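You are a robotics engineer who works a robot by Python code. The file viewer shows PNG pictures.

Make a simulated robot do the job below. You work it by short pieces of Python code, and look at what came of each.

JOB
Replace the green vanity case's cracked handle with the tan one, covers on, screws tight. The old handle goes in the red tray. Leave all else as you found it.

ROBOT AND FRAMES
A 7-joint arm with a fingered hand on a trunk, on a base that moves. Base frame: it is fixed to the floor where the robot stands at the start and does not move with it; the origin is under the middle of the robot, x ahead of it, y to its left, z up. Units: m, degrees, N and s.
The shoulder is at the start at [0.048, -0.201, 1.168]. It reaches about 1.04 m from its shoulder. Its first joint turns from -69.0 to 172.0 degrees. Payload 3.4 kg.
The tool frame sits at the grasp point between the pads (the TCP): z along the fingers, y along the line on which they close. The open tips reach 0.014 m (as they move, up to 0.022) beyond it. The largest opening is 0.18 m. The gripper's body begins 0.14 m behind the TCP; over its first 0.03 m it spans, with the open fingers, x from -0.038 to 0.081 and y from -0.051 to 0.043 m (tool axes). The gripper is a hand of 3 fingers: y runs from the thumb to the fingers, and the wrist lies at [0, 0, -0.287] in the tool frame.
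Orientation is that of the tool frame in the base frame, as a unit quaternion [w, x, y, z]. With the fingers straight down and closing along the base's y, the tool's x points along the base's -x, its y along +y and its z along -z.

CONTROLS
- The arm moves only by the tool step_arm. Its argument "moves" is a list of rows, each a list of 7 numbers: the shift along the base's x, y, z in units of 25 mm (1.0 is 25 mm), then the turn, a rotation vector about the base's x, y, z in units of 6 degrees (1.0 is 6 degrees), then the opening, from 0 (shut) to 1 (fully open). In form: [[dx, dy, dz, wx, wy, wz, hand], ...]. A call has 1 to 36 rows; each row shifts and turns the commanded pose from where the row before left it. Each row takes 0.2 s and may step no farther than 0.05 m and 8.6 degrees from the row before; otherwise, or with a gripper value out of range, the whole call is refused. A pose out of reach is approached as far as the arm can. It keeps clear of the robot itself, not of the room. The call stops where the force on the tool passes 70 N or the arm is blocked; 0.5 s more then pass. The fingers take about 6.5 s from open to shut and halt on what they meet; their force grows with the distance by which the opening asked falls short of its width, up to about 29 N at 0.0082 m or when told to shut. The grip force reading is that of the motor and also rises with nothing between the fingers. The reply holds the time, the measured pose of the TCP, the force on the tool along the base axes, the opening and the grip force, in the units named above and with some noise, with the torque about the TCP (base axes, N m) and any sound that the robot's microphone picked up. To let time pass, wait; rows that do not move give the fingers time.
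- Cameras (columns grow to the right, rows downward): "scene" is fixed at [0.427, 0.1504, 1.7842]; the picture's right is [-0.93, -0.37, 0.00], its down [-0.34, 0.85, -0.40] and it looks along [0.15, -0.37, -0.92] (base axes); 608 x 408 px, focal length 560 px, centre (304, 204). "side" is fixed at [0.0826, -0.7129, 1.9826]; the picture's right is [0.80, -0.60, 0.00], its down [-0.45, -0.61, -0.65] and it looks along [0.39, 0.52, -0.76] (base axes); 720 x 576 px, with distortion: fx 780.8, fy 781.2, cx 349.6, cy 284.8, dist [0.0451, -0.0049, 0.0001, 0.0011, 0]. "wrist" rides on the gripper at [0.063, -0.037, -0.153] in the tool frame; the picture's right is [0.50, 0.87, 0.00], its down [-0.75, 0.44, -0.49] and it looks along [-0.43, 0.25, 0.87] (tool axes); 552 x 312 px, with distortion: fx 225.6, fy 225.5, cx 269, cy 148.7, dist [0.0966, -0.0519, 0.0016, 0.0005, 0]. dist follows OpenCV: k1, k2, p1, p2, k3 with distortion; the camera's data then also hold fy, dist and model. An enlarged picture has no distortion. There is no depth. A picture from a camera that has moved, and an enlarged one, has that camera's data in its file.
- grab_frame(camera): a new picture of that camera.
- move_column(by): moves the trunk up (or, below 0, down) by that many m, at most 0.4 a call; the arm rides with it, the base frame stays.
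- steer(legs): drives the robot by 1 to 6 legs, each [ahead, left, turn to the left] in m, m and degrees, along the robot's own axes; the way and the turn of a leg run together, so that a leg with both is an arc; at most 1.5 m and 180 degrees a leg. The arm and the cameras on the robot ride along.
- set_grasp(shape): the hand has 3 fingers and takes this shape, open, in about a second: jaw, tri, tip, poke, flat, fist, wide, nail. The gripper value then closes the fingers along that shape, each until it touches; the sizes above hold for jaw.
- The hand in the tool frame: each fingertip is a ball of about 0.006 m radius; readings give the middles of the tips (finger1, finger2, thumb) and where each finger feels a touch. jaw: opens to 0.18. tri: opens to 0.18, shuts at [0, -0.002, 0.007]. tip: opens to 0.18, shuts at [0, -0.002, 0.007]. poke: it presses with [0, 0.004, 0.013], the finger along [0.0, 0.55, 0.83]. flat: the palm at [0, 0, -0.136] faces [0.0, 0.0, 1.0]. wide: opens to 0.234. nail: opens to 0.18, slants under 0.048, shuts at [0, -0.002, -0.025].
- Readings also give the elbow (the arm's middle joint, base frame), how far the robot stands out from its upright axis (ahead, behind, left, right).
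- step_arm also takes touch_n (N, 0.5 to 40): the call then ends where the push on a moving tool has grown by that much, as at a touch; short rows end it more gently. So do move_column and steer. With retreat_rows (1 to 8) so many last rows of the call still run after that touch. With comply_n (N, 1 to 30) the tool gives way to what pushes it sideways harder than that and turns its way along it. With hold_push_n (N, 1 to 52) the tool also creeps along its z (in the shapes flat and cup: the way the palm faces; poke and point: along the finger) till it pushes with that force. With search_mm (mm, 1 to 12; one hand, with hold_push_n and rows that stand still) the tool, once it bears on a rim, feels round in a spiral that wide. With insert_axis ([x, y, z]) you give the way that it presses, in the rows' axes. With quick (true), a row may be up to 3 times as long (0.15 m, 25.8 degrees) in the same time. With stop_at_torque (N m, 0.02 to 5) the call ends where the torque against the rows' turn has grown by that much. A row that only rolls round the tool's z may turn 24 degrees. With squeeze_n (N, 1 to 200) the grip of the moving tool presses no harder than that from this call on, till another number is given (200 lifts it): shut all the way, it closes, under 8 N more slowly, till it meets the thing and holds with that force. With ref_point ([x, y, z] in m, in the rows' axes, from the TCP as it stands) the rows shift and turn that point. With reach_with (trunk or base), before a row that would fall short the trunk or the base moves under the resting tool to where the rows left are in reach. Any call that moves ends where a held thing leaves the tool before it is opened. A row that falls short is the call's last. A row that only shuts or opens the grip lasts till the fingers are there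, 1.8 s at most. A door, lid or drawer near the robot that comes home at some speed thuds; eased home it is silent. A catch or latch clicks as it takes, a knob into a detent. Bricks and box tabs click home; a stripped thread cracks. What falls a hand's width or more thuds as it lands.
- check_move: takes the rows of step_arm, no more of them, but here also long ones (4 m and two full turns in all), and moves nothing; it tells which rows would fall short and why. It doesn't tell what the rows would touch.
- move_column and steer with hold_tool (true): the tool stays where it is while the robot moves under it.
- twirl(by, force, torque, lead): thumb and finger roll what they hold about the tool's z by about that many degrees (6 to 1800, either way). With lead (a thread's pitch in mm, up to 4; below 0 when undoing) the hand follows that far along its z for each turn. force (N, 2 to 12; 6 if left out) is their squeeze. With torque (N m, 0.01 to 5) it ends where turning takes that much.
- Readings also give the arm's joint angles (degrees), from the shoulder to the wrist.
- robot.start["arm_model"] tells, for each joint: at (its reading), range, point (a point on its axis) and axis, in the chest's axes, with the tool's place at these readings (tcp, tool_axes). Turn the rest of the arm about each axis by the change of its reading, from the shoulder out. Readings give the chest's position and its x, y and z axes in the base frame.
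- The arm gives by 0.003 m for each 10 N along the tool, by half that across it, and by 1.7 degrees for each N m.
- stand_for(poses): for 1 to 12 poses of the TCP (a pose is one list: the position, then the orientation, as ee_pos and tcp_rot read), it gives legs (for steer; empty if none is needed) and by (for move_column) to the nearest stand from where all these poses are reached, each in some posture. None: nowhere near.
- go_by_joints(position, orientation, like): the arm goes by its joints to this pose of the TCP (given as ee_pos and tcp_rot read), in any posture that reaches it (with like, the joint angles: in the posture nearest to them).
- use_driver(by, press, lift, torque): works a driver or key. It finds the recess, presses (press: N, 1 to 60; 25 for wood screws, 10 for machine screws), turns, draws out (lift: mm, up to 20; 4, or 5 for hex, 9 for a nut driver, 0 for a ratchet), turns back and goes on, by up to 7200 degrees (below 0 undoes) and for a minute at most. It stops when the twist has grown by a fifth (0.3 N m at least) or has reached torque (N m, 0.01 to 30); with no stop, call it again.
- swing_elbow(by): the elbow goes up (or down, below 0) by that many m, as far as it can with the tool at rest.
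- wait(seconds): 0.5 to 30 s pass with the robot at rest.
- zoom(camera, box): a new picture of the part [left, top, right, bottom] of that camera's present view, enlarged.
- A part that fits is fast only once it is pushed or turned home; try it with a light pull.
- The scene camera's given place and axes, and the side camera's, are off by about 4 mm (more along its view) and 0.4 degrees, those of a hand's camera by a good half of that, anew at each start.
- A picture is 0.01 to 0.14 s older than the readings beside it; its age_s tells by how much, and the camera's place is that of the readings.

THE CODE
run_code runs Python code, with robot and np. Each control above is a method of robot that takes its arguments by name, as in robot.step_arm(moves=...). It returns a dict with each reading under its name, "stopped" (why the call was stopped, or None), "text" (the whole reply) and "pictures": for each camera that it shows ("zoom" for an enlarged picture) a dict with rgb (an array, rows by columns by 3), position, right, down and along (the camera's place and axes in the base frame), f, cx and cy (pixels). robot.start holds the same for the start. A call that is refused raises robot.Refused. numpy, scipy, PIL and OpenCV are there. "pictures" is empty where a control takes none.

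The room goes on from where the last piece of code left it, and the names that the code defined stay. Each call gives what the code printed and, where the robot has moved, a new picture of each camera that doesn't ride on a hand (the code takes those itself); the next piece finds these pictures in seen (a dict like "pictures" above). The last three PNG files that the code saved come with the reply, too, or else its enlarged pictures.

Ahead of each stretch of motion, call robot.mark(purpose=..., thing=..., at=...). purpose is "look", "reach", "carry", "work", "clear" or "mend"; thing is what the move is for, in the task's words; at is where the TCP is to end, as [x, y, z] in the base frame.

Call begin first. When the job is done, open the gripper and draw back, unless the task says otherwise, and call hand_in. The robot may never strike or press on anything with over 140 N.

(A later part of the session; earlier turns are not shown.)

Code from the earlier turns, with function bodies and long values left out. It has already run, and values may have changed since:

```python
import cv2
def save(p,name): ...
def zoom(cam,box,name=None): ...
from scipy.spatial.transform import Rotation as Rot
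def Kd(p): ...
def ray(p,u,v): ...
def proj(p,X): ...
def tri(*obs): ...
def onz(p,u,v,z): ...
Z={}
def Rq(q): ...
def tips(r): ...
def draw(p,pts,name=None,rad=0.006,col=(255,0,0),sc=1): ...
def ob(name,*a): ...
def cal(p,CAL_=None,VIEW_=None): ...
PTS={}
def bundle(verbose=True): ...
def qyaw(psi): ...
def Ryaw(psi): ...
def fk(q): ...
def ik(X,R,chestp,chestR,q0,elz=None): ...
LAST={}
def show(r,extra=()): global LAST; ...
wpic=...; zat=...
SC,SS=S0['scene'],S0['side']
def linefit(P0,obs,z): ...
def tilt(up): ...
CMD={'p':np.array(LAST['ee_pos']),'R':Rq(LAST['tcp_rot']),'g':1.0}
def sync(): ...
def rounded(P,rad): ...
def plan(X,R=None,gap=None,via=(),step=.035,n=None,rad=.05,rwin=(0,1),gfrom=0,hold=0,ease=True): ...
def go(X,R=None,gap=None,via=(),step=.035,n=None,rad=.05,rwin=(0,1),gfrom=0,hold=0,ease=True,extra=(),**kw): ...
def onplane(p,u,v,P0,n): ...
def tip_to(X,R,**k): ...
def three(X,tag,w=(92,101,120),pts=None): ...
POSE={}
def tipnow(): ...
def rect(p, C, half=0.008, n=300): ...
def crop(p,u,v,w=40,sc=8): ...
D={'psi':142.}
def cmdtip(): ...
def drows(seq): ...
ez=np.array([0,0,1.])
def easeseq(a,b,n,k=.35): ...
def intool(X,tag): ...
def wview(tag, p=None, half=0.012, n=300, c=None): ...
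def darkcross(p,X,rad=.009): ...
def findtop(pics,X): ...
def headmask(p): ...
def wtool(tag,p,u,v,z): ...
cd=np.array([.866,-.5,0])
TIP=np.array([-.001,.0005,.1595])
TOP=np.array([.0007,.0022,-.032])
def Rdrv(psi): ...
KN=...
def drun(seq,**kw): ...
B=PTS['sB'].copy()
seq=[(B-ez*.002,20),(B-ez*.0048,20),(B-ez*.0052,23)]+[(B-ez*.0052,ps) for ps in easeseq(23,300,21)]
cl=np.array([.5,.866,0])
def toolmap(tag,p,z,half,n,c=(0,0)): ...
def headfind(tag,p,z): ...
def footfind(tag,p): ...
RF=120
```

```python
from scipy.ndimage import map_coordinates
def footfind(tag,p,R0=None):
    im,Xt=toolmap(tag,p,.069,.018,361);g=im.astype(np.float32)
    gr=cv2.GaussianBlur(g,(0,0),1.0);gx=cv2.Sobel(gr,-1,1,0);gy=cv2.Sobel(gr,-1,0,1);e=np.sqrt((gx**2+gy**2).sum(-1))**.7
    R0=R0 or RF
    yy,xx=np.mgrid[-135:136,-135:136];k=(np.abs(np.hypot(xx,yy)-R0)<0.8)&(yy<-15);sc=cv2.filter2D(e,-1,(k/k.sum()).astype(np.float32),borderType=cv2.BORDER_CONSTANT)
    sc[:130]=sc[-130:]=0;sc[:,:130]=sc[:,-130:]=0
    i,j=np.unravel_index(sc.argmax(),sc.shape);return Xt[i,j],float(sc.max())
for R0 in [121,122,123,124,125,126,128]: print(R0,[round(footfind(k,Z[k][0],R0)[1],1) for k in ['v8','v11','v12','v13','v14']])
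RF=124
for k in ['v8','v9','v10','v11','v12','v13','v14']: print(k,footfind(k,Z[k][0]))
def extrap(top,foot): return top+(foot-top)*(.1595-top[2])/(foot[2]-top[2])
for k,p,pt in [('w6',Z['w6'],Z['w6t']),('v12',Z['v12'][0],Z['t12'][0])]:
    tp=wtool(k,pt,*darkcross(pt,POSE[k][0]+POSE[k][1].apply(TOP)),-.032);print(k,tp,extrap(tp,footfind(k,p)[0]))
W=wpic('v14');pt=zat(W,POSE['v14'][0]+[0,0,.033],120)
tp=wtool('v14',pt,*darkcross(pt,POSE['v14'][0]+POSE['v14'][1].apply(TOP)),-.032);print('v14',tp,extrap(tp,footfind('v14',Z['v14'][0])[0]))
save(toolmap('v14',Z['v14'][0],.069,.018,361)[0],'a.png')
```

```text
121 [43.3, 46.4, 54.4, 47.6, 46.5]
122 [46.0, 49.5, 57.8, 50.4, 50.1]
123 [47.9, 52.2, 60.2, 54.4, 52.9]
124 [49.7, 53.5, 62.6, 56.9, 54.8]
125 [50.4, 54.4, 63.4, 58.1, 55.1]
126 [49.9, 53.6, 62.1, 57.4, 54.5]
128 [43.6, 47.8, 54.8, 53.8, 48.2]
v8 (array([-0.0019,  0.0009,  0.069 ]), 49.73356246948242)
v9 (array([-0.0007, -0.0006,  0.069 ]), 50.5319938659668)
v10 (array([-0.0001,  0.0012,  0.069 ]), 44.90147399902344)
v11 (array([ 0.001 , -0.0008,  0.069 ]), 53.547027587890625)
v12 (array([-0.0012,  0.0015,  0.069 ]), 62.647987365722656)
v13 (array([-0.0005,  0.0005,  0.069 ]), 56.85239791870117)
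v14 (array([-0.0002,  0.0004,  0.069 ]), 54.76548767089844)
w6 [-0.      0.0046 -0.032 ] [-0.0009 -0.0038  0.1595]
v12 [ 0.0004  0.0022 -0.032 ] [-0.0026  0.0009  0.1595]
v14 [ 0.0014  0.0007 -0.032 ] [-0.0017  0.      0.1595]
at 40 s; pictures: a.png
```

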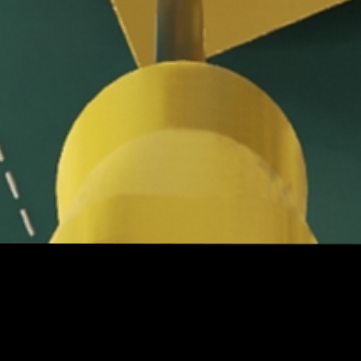

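```python
ps=[];Rs=[]
for k in ['v8','v9','v10','v11','v12','v13','v14']:
    p=Z[k][0];P_,R_=POSE[k];ps.append(R_.inv().apply(p['position']-P_));Rs.append(R_.inv().apply(np.array([p['right'],p['down'],p['along']])))
print(np.mean(ps,0),np.std(ps,0),np.std(Rs,0).max())
WP=np.mean(ps,0);WR=Rot.from_matrix(np.mean(Rs,0).T).as_matrix().T
POSE['tool']=(np.zeros(3),Rot.identity())
def tl(p):
    q=dict(p);q['position']=WP;q['right'],q['down'],q['along']=WR;return q
CNT=[14]
def measure(S,quiet=False):
    # S: top of the screw's head; gives head and tip in the tool frame
    global TIP,TOP
    CNT[0]+=1;tag='v%d'%CNT[0];W=wpic(tag);POSE[tag]=(np.array(LAST['ee_pos']),Rq(LAST['tcp_rot']));P_,R_=POSE[tag]
    p=zat(W,P_+R_.apply([0,0,.16]),92);pt=zat(W,P_+R_.apply([0,0,-.033]),120);Z[tag]=[p,None,zat(SS,S0_[0],120)]
    tp=wtool('tool',tl(pt),*darkcross(tl(pt),TOP),-.032);ft,fs=footfind('tool',tl(p));t=extrap(tp,ft)+.0007*cd
    h,hs=headfind('tool',tl(p),intool(S,tag)[2]+.001)
    err=R_.apply(np.r_[(h-t)[:2],0])
    if not quiet: print('  ',tag,'tip',(t[:2]*1e3).round(1),'top',(tp[:2]*1e3).round(1),'head-tip mm (base)',(err[:2]*1e3).round(1),'scores',round(hs,2),round(fs))
    return t,tp,err,hs,fs,tag
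S0_=[B.copy()]
def cycle(S,a,b,depth=.005,rise=.0005,clear=.003):
    # lift, wind to a, check, seat, turn to b
    global TIP,TOP
    c=cmdtip();p0=D['psi'];H=np.r_[S[:2],S[2]+clear]
    n=int(abs(p0-a)/23.5)+2
    seq=[(np.r_[c[:2],S[2]-.001],p0),(np.r_[c[:2],H[2]],p0)]+[(H,ps) for ps in easeseq(p0,a,n)]
    r=drun(seq,quick=True)
    if r['stopped']: return False
    return stroke(S,a,b,depth,rise)
def stroke(S,a,b,depth=.005,rise=.0005,**kw):
    global TIP,TOP
    t,tp,err,hs,fs,tag=measure(S)
    if hs<.6 or fs<35 or np.linalg.norm(err)>.005: print('check failed');return False
    TIP,TOP=t,tp;c=cmdtip();e=np.r_[c[:2]+err[:2],0]
    pss=easeseq(a,b,int(abs(b-a)/17)+2);m=len(pss)
    seq=[(e+ez*(S[2]+.001),a),(e+ez*(S[2]-.002),a),(e+ez*(S[2]-depth),a)]
    for i,ps in enumerate(pss):
        f=min(1,(i+1)/5);seq.append((np.r_[e[:2]*(1-f)+S[:2]*f,S[2]-depth+rise*(i+1)/m],ps))
    r=drun(seq,quick=True,**kw)
    return r['stopped'] is None
SB=B+ez*.0007;turnB=384
for i in range(2):
    if not cycle(SB,27,300): break
    SB=SB+ez*.0005;turnB+=270;measure(SB)
print(turnB)
save(np.hstack([crop(Z[k][2],359,286,50,6) for k in ['v14','v15','v16','v17','v18'] if k in Z]),'a.png')
```

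```text
[ 0.0631 -0.0365 -0.1527] [0.001  0.0006 0.0008] 0.0016400034028972257
t 43.7 pos [0.5259, -0.1782, 1.0739] psi/tilt [27.1  0.2  0.2] F [0.2, 0.2, -0.9] T [-0.05, 0.02, -0.03] gap 0.0233 gf 28.7 stopped None
   tip-cmd mm [-0.3  1.  -0.5] j7 120.3 {}
   v15 tip [-0.8  1.8] top [0.6 1. ] head-tip mm (base) [ 2.  -2.3] scores 0.82 56
t 48.4 pos [0.5235, -0.179, 1.0684] psi/tilt [-60.3  -0.1   0.6] F [-0.3, -0.6, 3.5] T [0.0, 0.0, 0.05] gap 0.0236 gf 29.8 stopped None
   tip-cmd mm [-0.7  0.7  1.5] j7 -145.3 {}
   v16 tip [-1.7  2. ] top [0.8 1.1] head-tip mm (base) [-0.7 -0. ] scores 0.8 53
t 52.0 pos [0.5261, -0.1796, 1.0733] psi/tilt [27.   0.2  0.1] F [-0.8, 0.4, -1.1] T [-0.02, -0.02, -0.03] gap 0.0235 gf 29.6 stopped None
   tip-cmd mm [-1.1  0.3 -1.6] j7 119.6 {}
   v17 tip [-0.7  2.2] top [0.5 0.9] head-tip mm (base) [ 1.  -1.3] scores 0.83 55
t 56.6 pos [0.5239, -0.1784, 1.0686] psi/tilt [-60.3  -0.1   0.5] F [0.5, 0.0, 7.5] T [-0.01, 0.02, -0.04] gap 0.024 gf 28.6 stopped None
   tip-cmd mm [0.2 1.1 1.2] j7 -145.0 {}
   v18 tip [-2.   1.7] top [0.6 1.3] head-tip mm (base) [-0.5  0.1] scores 0.85 54
924
at 57 s; pictures: scene, side, a.png
```

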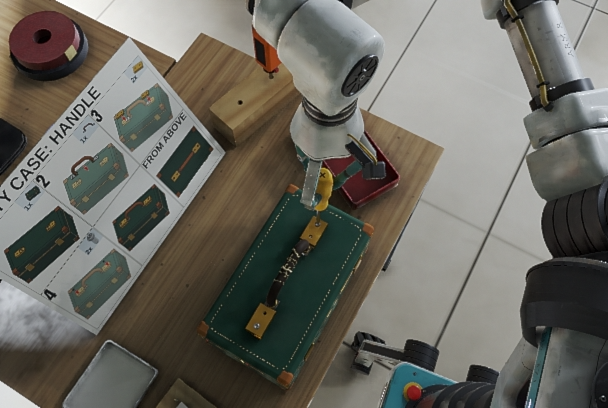

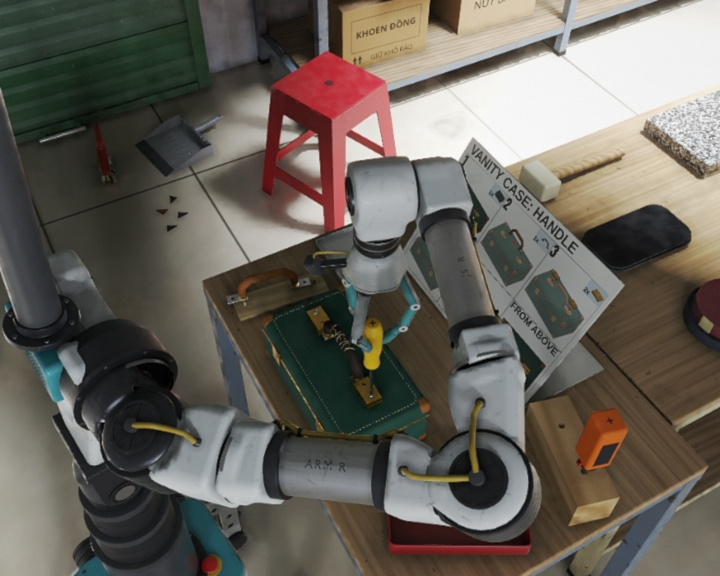

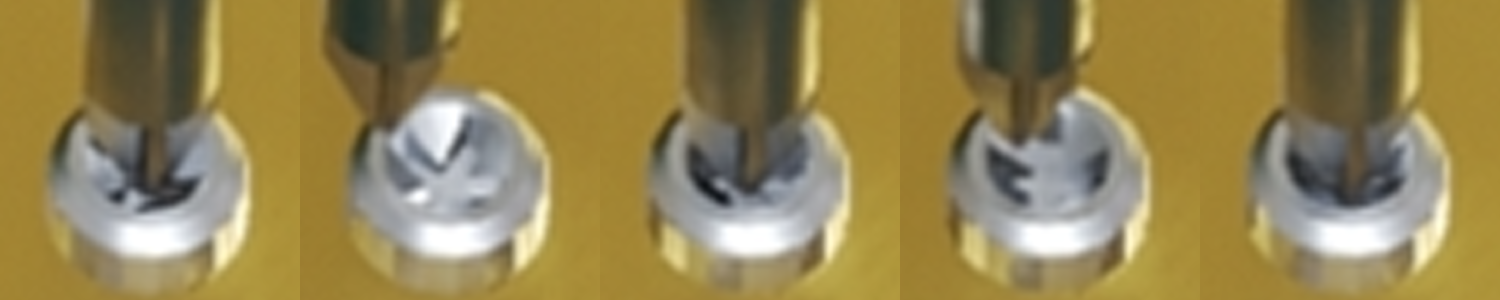

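```python
ks=['v12','v14','v15','v16','v17','v18']
save(np.vstack([np.hstack([rect(Z[k][0],B,.006,250) for k in ks]),np.hstack([rect(Z[k][2],B,.006,250) for k in ks])]),'a.png')
def sidecrop(p,X,w=60,sc=6):
    u,v=proj(cal(p),X)[0];return crop(p,u,v,w,sc)
save(np.hstack([sidecrop(Z[k][2],B,50,6) for k in ['v8','v12','v15','v17','v18']]),'b.png')
save(np.hstack([sidecrop(Z[k][2],B+ez*.008,50,10) for k in ['v8','v12','v15']]),'c.png')
```

```text
at 57 s; pictures: a.png, b.png, c.png
```

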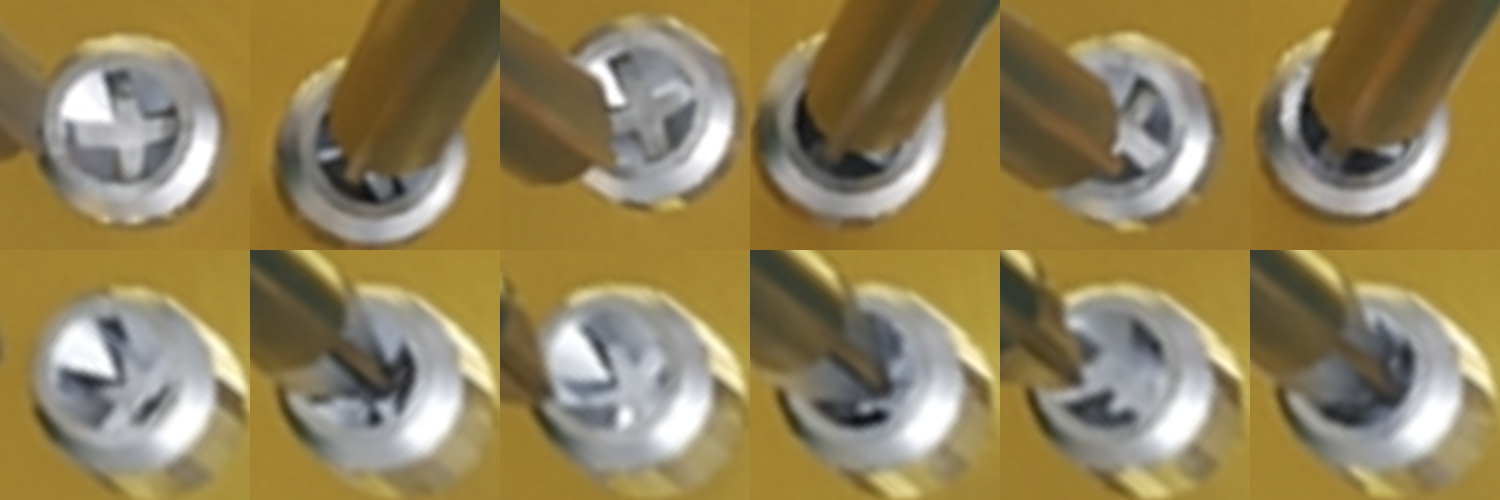

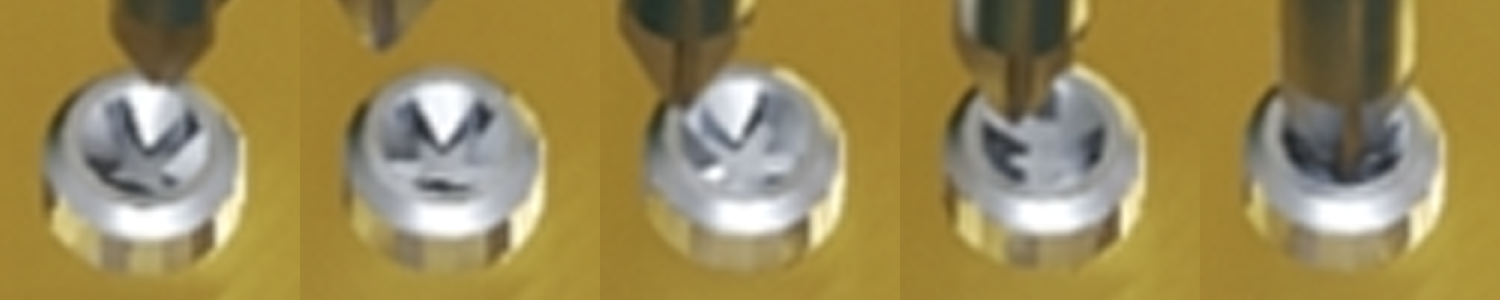

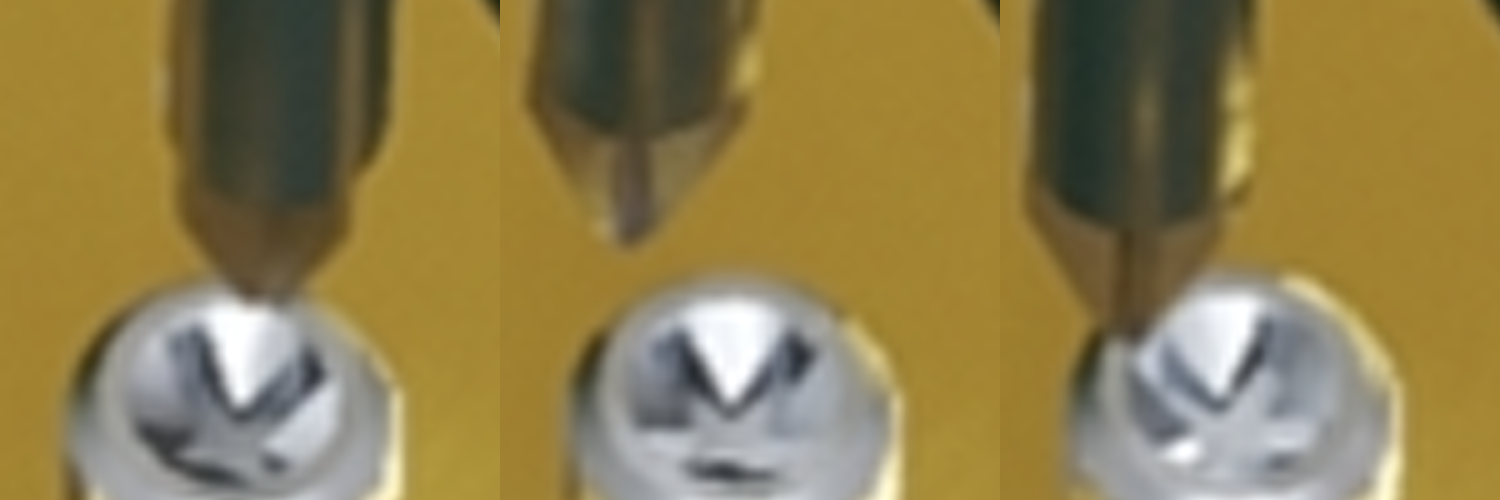

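```python
def vprofile(p,S,zs=np.arange(-.008,.016,.00005),rad=.0041):
    # whiteness along the height on the side of the head that faces the camera
    q=cal(p);d=q['position']-S;d[2]=0;d/=np.linalg.norm(d);out=0
    for a in np.radians(np.linspace(-25,25,11)):
        dd=Rot.from_rotvec([0,0,a]).apply(d);uv=proj(q,S+dd*rad+zs[:,None]*ez)
        out=out+map_coordinates(p['rgb'][...,2].astype(float),[uv[:,1],uv[:,0]],order=3)/11
    return zs,out
def edgez(p,S):
    zs,o=vprofile(p,S);g=np.gradient(o);i=o.argmax()
    i=np.where(o>215)[0][0] if (o>215).any() else i
    lo=o[max(i-40,0):i].min();hi=o[i:i+25].max();j=i+10
    while o[j]>(lo+hi)/2: j-=1
    return zs[j]
for k in ['v7','v8','v9','v10','v11','v12','v13','v14','v15','v16','v17','v18']:
    zs,o=vprofile(Z[k][2],B);print(k,round(edgez(Z[k][2],B)*1e3,2),o[80:220:8].round())
```

```text
v7 -1.05 [ 77.  87.  95. 101. 105. 107. 117. 151. 204. 238. 245. 244. 243. 233. 195. 158. 138. 115.]
v8 -1.05 [ 77.  87.  95. 101. 105. 107. 117. 151. 204. 238. 245. 243. 243. 233. 195. 158. 138. 115.]
v9 -1.05 [ 73.  82.  89.  95.  99. 101. 111. 147. 202. 237. 244. 242. 243. 229. 179. 135. 119.  96.]
v10 -1.1 [ 65.  72.  80.  86.  91.  94. 106. 146. 202. 237. 245. 243. 243. 236. 196. 149. 120.  91.]
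v11 -0.85 [ 74.  82.  90.  97. 101. 104. 109. 130. 176. 223. 244. 244. 243. 241. 228. 204. 192. 172.]
v12 -0.85 [ 74.  80.  87.  95. 100. 102. 107. 128. 174. 222. 243. 243. 241. 240. 224. 192. 170. 152.]
v13 -0.85 [ 74.  78.  85.  91.  97. 100. 105. 126. 173. 221. 243. 243. 241. 239. 226. 194. 168. 144.]
v14 -0.6 [ 67.  80.  94. 103. 108. 111. 113. 122. 152. 201. 237. 245. 243. 242. 238. 218. 200. 189.]
v15 -0.6 [ 66.  78.  91. 100. 104. 107. 109. 117. 147. 197. 234. 243. 241. 240. 237. 215. 184. 172.]
v16 -0.55 [ 66.  73.  80.  89.  96. 102. 106. 115. 142. 192. 233. 245. 243. 242. 240. 221. 196. 183.]
v17 -0.55 [ 67.  71.  75.  81.  88.  94.  98. 106. 135. 187. 230. 243. 242. 240. 237. 214. 179. 161.]
v18 -0.5 [ 67.  78.  91. 100. 105. 108. 110. 116. 140. 189. 231. 245. 244. 243. 241. 221. 193. 182.]
at 57 s; pictures: none, as the robot has not moved
```

```python
def edgez(p,S):
    zs,o=vprofile(p,S);i=np.where(o>215)[0][0] if (o>215).any() else o.argmax()
    lo=o[max(i-28,0)];hi=o[i:i+25].max();j=i+5;th=(lo+hi)/2
    while o[j]>th: j-=1
    return zs[j]+(th-o[j])/(o[j+1]-o[j])*.00005
E0=edgez(Z['v8'][2],B)
def rise(tag): return edgez(Z[tag][2],S0_[0])-E0
def wind(S,a,clear=.003):
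    c=cmdtip();p0=D['psi'];H=np.r_[S[:2],S[2]+clear];n=int(abs(p0-a)/23.5)+2
    return drun([(np.r_[c[:2],S[2]-.001],p0),(np.r_[c[:2],H[2]],p0)]+[(H,ps) for ps in easeseq(p0,a,n)],quick=True)
def seat(S,depth=.0045):
    global TIP,TOP
    t,tp,err,hs,fs,tag=measure(S)
    assert hs>.6 and fs>35 and np.linalg.norm(err)<.005
    TIP,TOP=t,tp;c=cmdtip();e=np.r_[c[:2]+err[:2],0];a=D['psi']
    return drun([(e+ez*(S[2]+.001),a),(e+ez*(S[2]-.002),a),(e+ez*(S[2]-depth),a)])
def roll(by,per,push=12,pre=0,**kw):
    n=int(np.ceil(abs(by)/per));rows=[[0,0,0,0,0,0,0]]*pre+[[0,0,0,0,0,by/n/6,0]]*n
    r=robot.step_arm(moves=rows,hold_push_n=push,**kw);show(r);print('   ',{k:v for k,v in r.items() if k not in KN})
    if r['stopped']:
        ps=(Rq(r['tcp_rot'])*Ryaw(0).inv()).as_euler('zyx',degrees=True)[0];mid=D['psi']+by/2;D['psi']=ps+360*round((mid-ps)/360)
    else: D['psi']+=by
    CMD['R']=Ryaw(D['psi']);CMD['p']=np.r_[CMD['p'][:2],r['ee_pos'][2]-.0003*(r['contact_force'][2]+.9)]
    return r
SB=B+ez*.0005
wind(SB,30);seat(SB);tags=[]
tags.append(measure(SB)[-1]);print('rise',rise(tags[-1]))
for per,pre in [(8,1),(12,0),(18,0)]:
    r=roll(90,per,pre=pre);tags.append(measure(SB)[-1]);print('rise',rise(tags[-1]))
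    if r['stopped']: break
def sheet(ks,S,name='a.png'):
    n=min(300,1500//len(ks));save(np.vstack([np.hstack([rect(Z[k][0],S,.007,n) for k in ks]),np.hstack([cv2.resize(sidecrop(Z[k][2],S,50,6),(n,n)) for k in ks])]),name)
sheet(tags,SB)
```

```text
t 60.2 pos [0.5253, -0.1788, 1.0732] psi/tilt [30.   0.5  0.2] F [0.0, -0.5, -1.0] T [-0.02, 0.01, 0.01] gap 0.0235 gf 29.2 stopped None
   tip-cmd mm [-3.   1.8 -1. ] j7 116.4 {}
   v19 tip [-0.5  1.6] top [0.5 1.1] head-tip mm (base) [ 2.5 -1. ] scores 0.75 57
t 61.0 pos [0.5283, -0.1799, 1.0689] psi/tilt [30.   0.5  0.2] F [-0.1, -0.7, 5.1] T [0.01, 0.01, -0.01] gap 0.0235 gf 29.5 stopped None
   tip-cmd mm [-2.5  1.7  2.2] j7 116.2 {}
   v20 tip [-0.8  1.2] top [0.4 1.4] head-tip mm (base) [-0.3 -0.6] scores 0.82 56
rise 0.0005410218833654498
t 64.1 pos [0.5287, -0.1804, 1.0686] psi/tilt [119.6  -0.2   0. ] F [-0.3, -0.1, 11.5] T [0.06, 0.04, -0.03] gap 0.024 gf 28.8 stopped None
    {}
   v21 tip [-2.8  0.9] top [0.7 2.1] head-tip mm (base) [ 0.2 -0.1] scores 0.81 46
rise 0.000694213822952248
t 66.2 pos [0.5296, -0.1803, 1.0683] psi/tilt [-150.2   -0.7    0.3] F [-0.1, 0.1, 11.7] T [0.01, 0.06, -0.02] gap 0.0237 gf 29.0 stopped None
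    {}
   v22 tip [-2.8 -3.3] top [0.7 3.4] head-tip mm (base) [0.1 0.3] scores 0.78 40
rise 0.0008861523149235801
t 67.8 pos [0.5293, -0.1802, 1.0685] psi/tilt [-60.3  -0.1   0.6] F [0.1, 0.2, 11.8] T [0.0, 0.04, -0.01] gap 0.0237 gf 29.0 stopped None
    {}
   v23 tip [ 1.6 -1.6] top [-0.4  3. ] head-tip mm (base) [-0.4 -0.2] scores 0.81 53
rise 0.001089962755688569
at 68 s; pictures: scene, side, a.png
```

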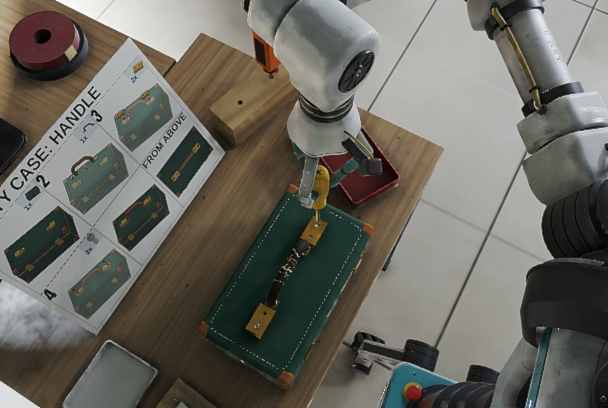

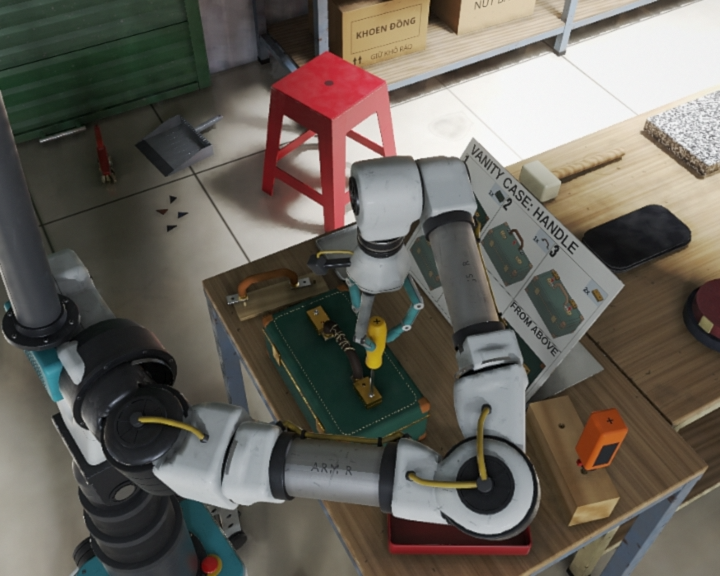

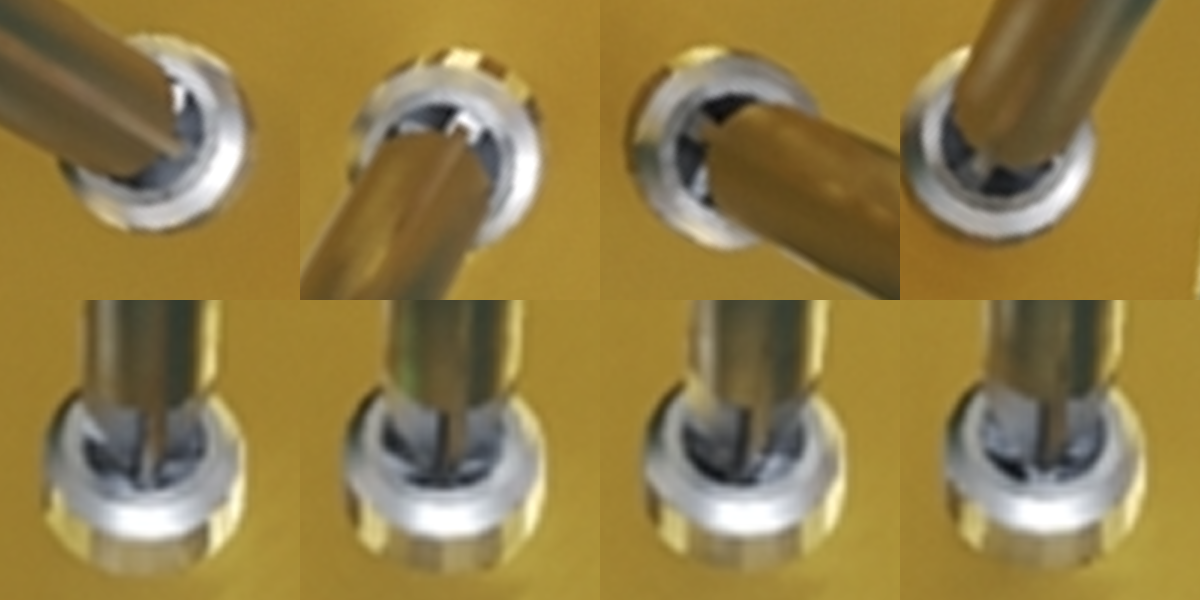

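```python
LZ=.1595
def hrun(seq,**kw):
    # seq: (TCP xy + tip z, psi) for each row, the hand upright
    rows=[];p,ps0=CMD['p'],D['psi']
    for X,ps in seq:
        p2=np.array(X)+ez*LZ;rows.append([float(x) for x in np.r_[(p2-p)/.025,0,0,(ps-ps0)/6,0]]);p,ps0=p2,ps
    r=robot.step_arm(moves=rows,**kw);global LAST;LAST=r;CMD.update(p=p,R=Ryaw(ps0));D['psi']=ps0
    ex={k:v for k,v in r.items() if k not in KN}
    if ex or r['stopped']: show(r);print(ex)
    assert r['stopped'] is None
    return r
def wind(S,a,clear=.0035):
    c=CMD['p'][:2];p0=D['psi'];H=np.r_[c,S[2]+clear];n=int(np.ceil(abs(p0-a)/23.9))
    return hrun([(np.r_[c,S[2]-.001],p0),(H,p0)]+[(H,p0+(a-p0)*(i+1)/n) for i in range(n)])
def seat(S,depth=.0045):
    global TIP,TOP
    t,tp,err,hs,fs,tag=measure(S)
    assert hs>.55 and fs>30 and np.linalg.norm(err)<.006
    TIP,TOP=t,tp;e=CMD['p'][:2]+err[:2];a=D['psi']
    seq=[(np.r_[e,S[2]+.0015],a),(np.r_[e,S[2]-.0015],a),(np.r_[e,S[2]-depth],a)]
    if np.linalg.norm(e-S[:2])>.001: seq.append((np.r_[S[:2],S[2]-depth],a))
    r=hrun(seq);print('   seated F',r['contact_force']);return tag
def undo(S0,h,n,hmax=.012):
    tags=[]
    for i in range(n):
        S=S0+ez*h;wind(S,30);t0=seat(S);r=roll(270,18,pre=1);t1=measure(S)[-1];tags+=[t1]
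        h2=rise(t1);print('rise before/after mm',round(rise(t0)*1e3,2),round(h2*1e3,2));d=h2-h;h=h2
        if r['stopped'] or not .00035<d<.0008 or h>hmax: break
    return h,tags
hB,tags=undo(B,.0011,5)
sheet(tags,B+ez*hB)
```

```text
v24 tip [-0.5  0.1] top [0.3 2.2] head-tip mm (base) [-1.8  1. ] scores 0.82 57
   seated F [0.6, 0.3, 7.3]
t 76.2 pos [0.5238, -0.1757, 1.0685] psi/tilt [-60.   -0.    0.5] F [0.2, -0.5, 11.9] T [-0.05, -0.01, 0.0] gap 0.0243 gf 29.0 stopped None
    {}
   v25 tip [-3.2 -0.4] top [0.8 2.5] head-tip mm (base) [-0.4  0. ] scores 0.81 54
rise before/after mm 1.1 1.65
   v26 tip [-0.5  0. ] top [0.5 2.2] head-tip mm (base) [ 1.8 -1.9] scores 0.81 55
   seated F [-0.7, 0.2, 4.9]
t 84.5 pos [0.5242, -0.177, 1.0692] psi/tilt [-60.3  -0.2   0.7] F [0.2, -0.1, 12.3] T [-0.04, -0.07, -0.02] gap 0.0243 gf 29.0 stopped None
    {}
   v27 tip [-2.8  0. ] top [0.7 2.3] head-tip mm (base) [-0.4 -0. ] scores 0.79 54
rise before/after mm 1.66 2.12
   v28 tip [-0.6  0. ] top [0.5 2. ] head-tip mm (base) [ 1.5 -1.5] scores 0.81 54
   seated F [0.4, 0.5, 6.2]
t 92.8 pos [0.5241, -0.1761, 1.0695] psi/tilt [-60.3   0.1   0.6] F [0.1, 0.0, 12.2] T [-0.01, -0.05, -0.01] gap 0.0242 gf 28.5 stopped None
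    {}
   v29 tip [-2.8  0.8] top [0.8 2. ] head-tip mm (base) [-0.5  0.1] scores 0.81 57
rise before/after mm 2.18 2.65
   v30 tip [-0.2 -0.1] top [0.4 1.9] head-tip mm (base) [ 3.4 -0.9] scores 0.69 55
   seated F [0.1, -0.6, 5.3]
t 101.1 pos [0.5259, -0.1772, 1.07] psi/tilt [-60.   -0.2   0.7] F [-0.2, 0.4, 11.1] T [-0.05, 0.03, -0.03] gap 0.0243 gf 29.3 stopped None
    {}
   v31 tip [-2.2 -1. ] top [0.5 2.5] head-tip mm (base) [-0.5 -0.2] scores 0.81 52
rise before/after mm 2.73 3.45
   v32 tip [-0.3 -0. ] top [0.3 1.9] head-tip mm (base) [ 2.1 -1.3] scores 0.78 58
   seated F [0.6, -0.3, 4.7]
t 109.5 pos [0.5246, -0.1765, 1.0707] psi/tilt [-60.2  -0.    0.3] F [0.6, -0.5, 11.5] T [-0.02, -0.02, -0.05] gap 0.0241 gf 28.9 stopped None
    {}
   v33 tip [-1.9  0.8] top [0.5 1.5] head-tip mm (base) [-0.6  0. ] scores 0.81 57
rise before/after mm 3.24 3.76
at 110 s; pictures: scene, side, a.png
```

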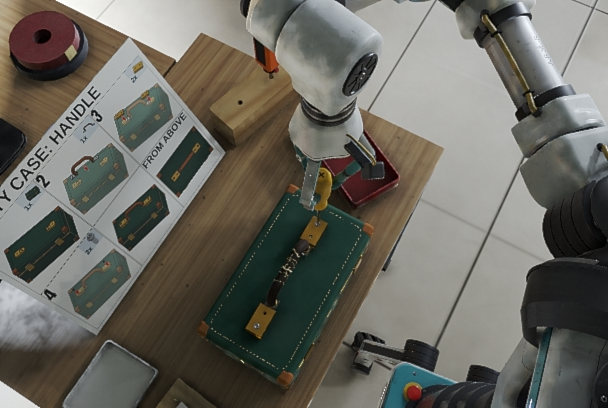

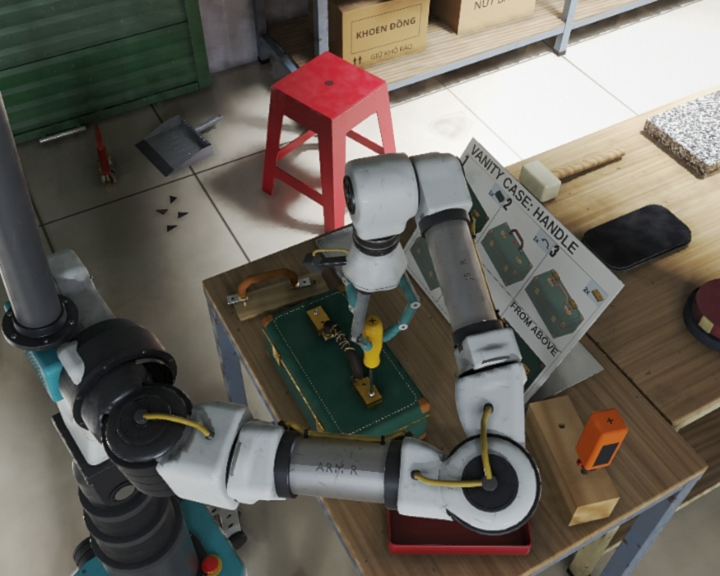

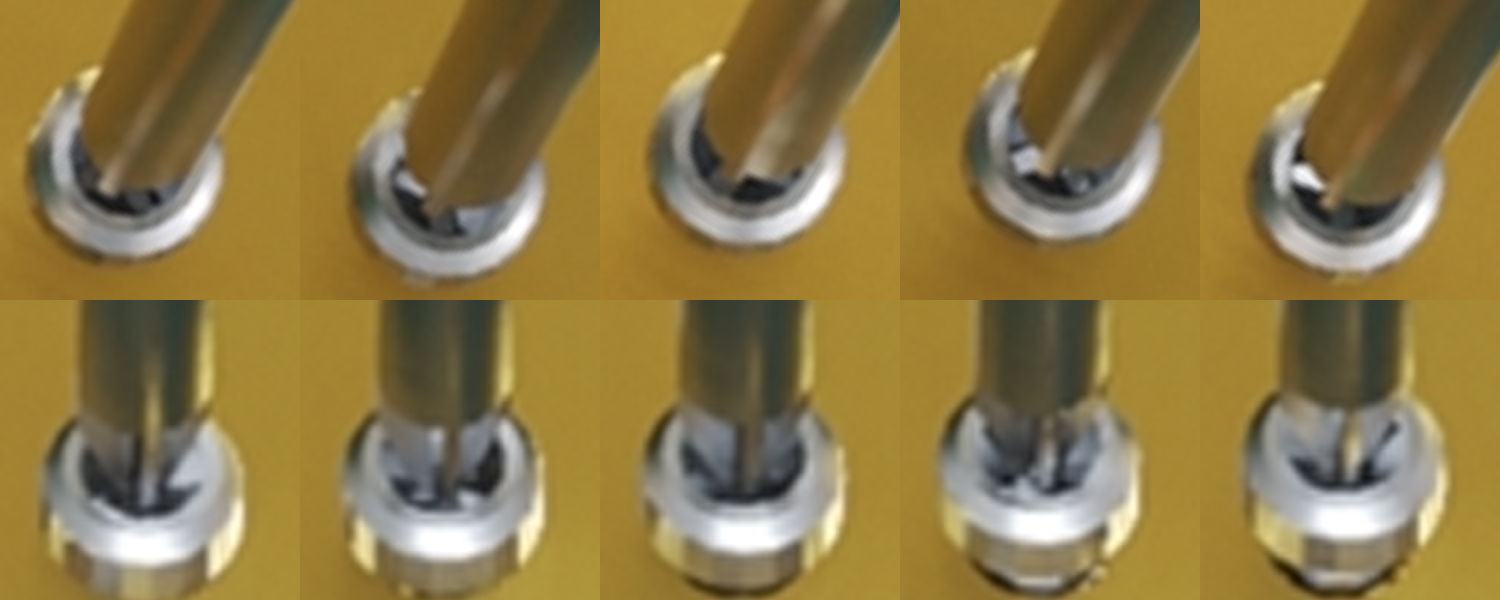

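```python
hB,tags=undo(B,hB,4)
print(LAST['joint angles'],LAST['elbow'])
sheet(tags,B+ez*(hB-.001))
```

```text
v34 tip [-0.7  2. ] top [0.6 0.9] head-tip mm (base) [ 3.8 -3.5] scores 0.81 55
   seated F [0.6, 0.2, 7.8]
t 118.1 pos [0.5254, -0.1757, 1.07] psi/tilt [-60.2  -0.2   0.3] F [0.5, -0.3, 9.3] T [-0.01, 0.02, -0.01] gap 0.0243 gf 29.6 stopped None
    {}
   v35 tip [-2.1 -0.1] top [0.5 1.9] head-tip mm (base) [-0.6  0.2] scores 0.8 57
rise before/after mm 3.81 3.72
[105.1, 53.0, -71.2, 116.4, -72.2, 110.5, -142.3] [0.43, -0.4898, 1.2267]
at 118 s; pictures: scene, side, a.png
```

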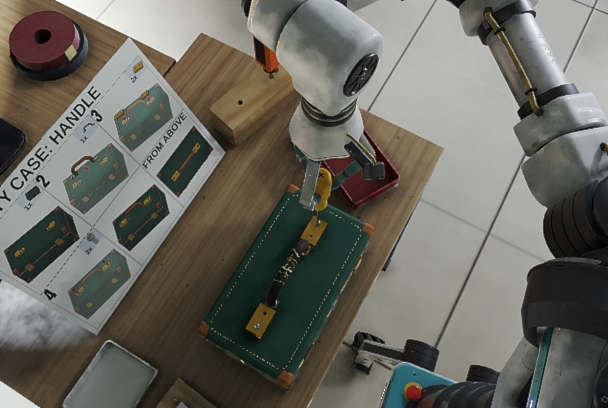

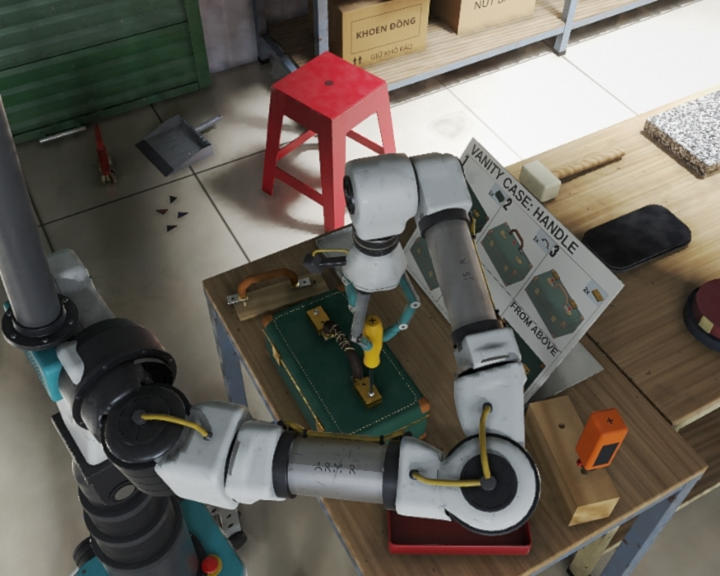

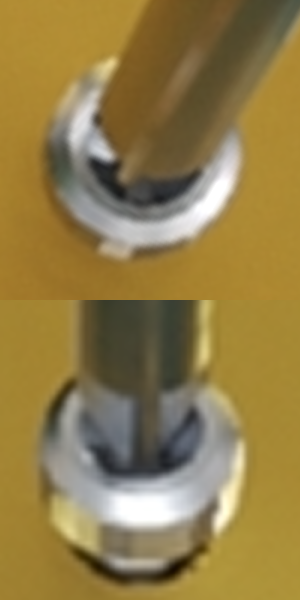

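```python
S=B+ez*.0038;c=CMD['p'][:2]
r=hrun([(np.r_[c,S[2]-.002],300),(np.r_[c,S[2]+.001],300),(np.r_[c,S[2]+.005],300)]);show(r)
three(B,'u1')
save(np.hstack([sidecrop(Z['u1'][2],B+ez*.003,60,7),sidecrop(Z['v34'][2],B+ez*.003,60,7),sidecrop(Z['u1'][1],B+ez*.003,60,7)]),'d.png')
print(rise('u1'))
```

```text
t 119.2 pos [0.5252, -0.1751, 1.0783] psi/tilt [-60.1  -0.1   0.4] F [-0.1, -0.9, -1.2] T [0.01, -0.02, -0.02] gap 0.0239 gf 29.7 stopped None
0.003461308169910052
at 119 s; pictures: scene, side, b.png, c.png, d.png
```

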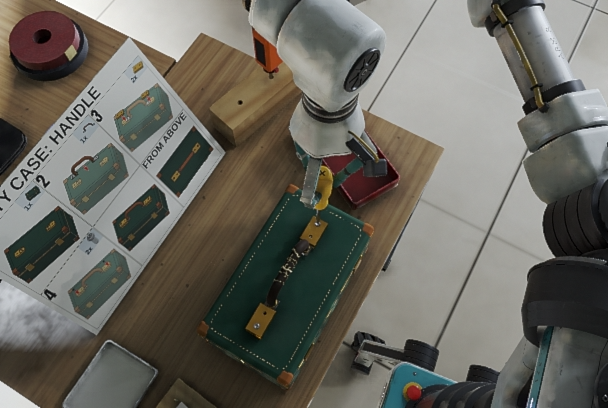

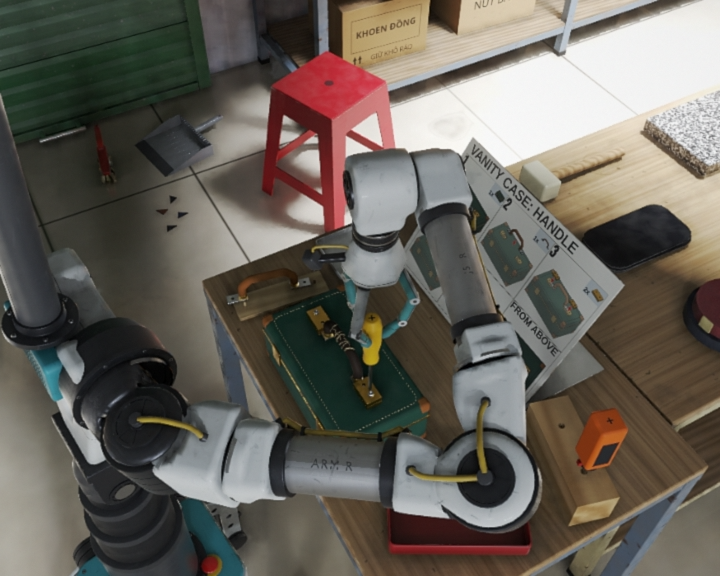

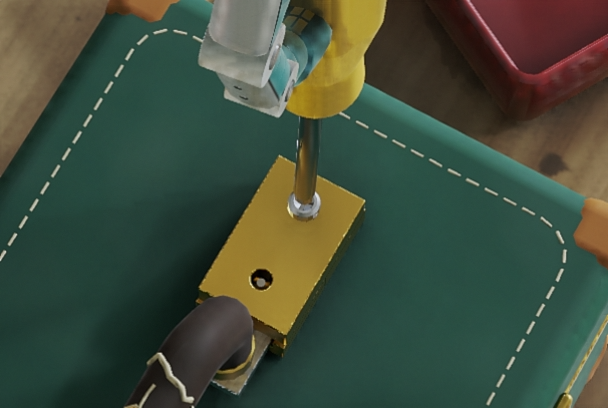

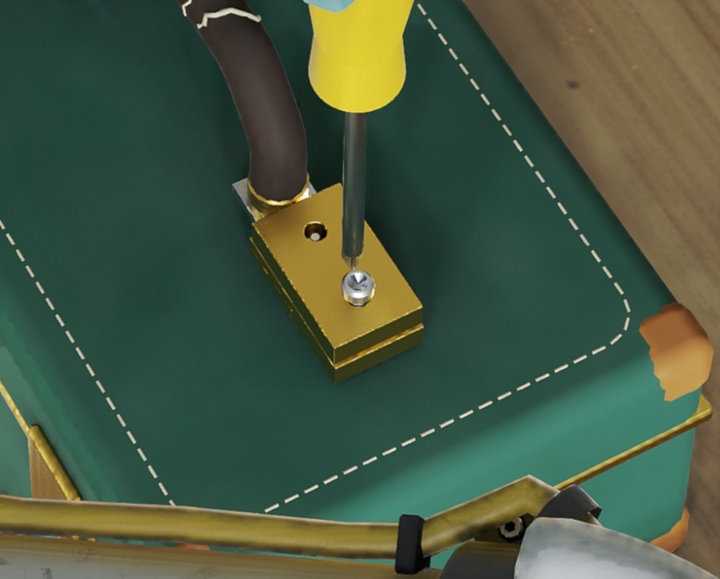

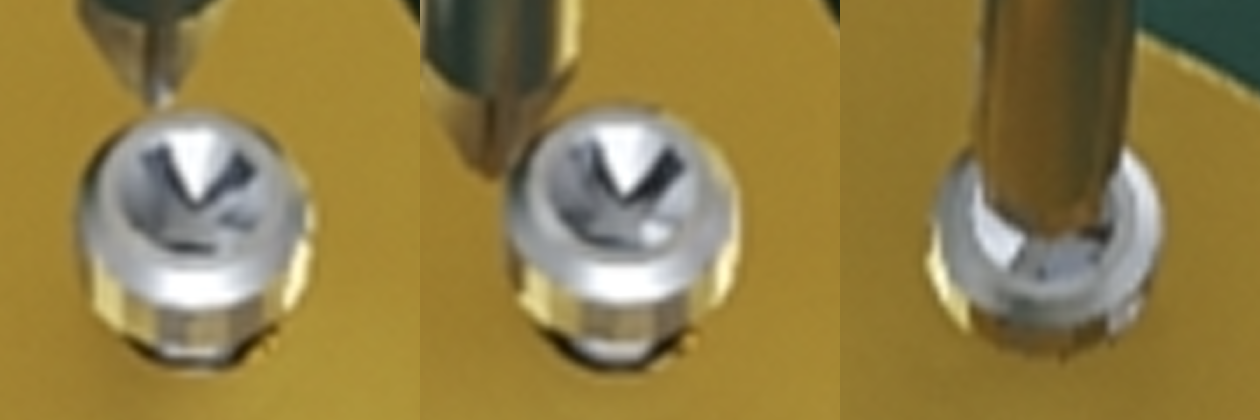

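```python
A=PTS['sA'].copy()
def hop(S,a,zc=.972,n=17,clear=.0045):
    p0=CMD['p']-ez*LZ;p1=S+ez*clear
    P=rounded([p0,np.r_[p0[:2],zc],np.r_[p1[:2],zc],p1],.035);L=np.r_[0,np.cumsum(np.linalg.norm(np.diff(P,axis=0),axis=1))]
    t=np.linspace(0,1,n+1)[1:];s=t-0.7*np.sin(2*np.pi*t)/(2*np.pi);s2=t-0.3*np.sin(2*np.pi*t)/(2*np.pi)
    pts=np.stack([np.interp(s*L[-1],L,P[:,i]) for i in range(3)],1)
    return hrun([(X,D['psi']+(a-D['psi'])*f) for X,f in zip(pts,s2)],quick=True)
# height of the old handle's top
mid=(A+B)/2;ax=(A-B);ax[2]=0;ax/=np.linalg.norm(ax);nx=np.array([ax[1],-ax[0],0])
print('bar axis point',onplane(cal(Z['sC']),388,305,mid,nx))
robot.mark(purpose='carry',thing='yellow screwdriver to the left screw',at=[0.554,0.017,1.075])
r=hop(A,40);show(r,['joint angles'])
S0_[0]=A.copy();t,tp,err,hs,fs,tag=measure(A);three(A,'u2');E0=edgez(Z[tag][2],A);print(E0)
```

```text
bar axis point [ 0.539  -0.0886  0.9511]
t 123.8 pos [0.5515, 0.0187, 1.0748] psi/tilt [40.2  0.4 -0. ] F [0.0, -1.2, -0.4] T [-0.01, -0.01, 0.0] gap 0.0239 gf 29.0 stopped None
  joint angles [142.6, 20.9, -118.9, 103.2, -47.9, 75.6, 114.8]
   v36 tip [-1.2  1.1] top [0.7 1.3] head-tip mm (base) [ 3.3 -4.2] scores 0.78 71
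-0.00799089122701883
at 124 s; pictures: scene, side, a.png, b.png, c.png
```

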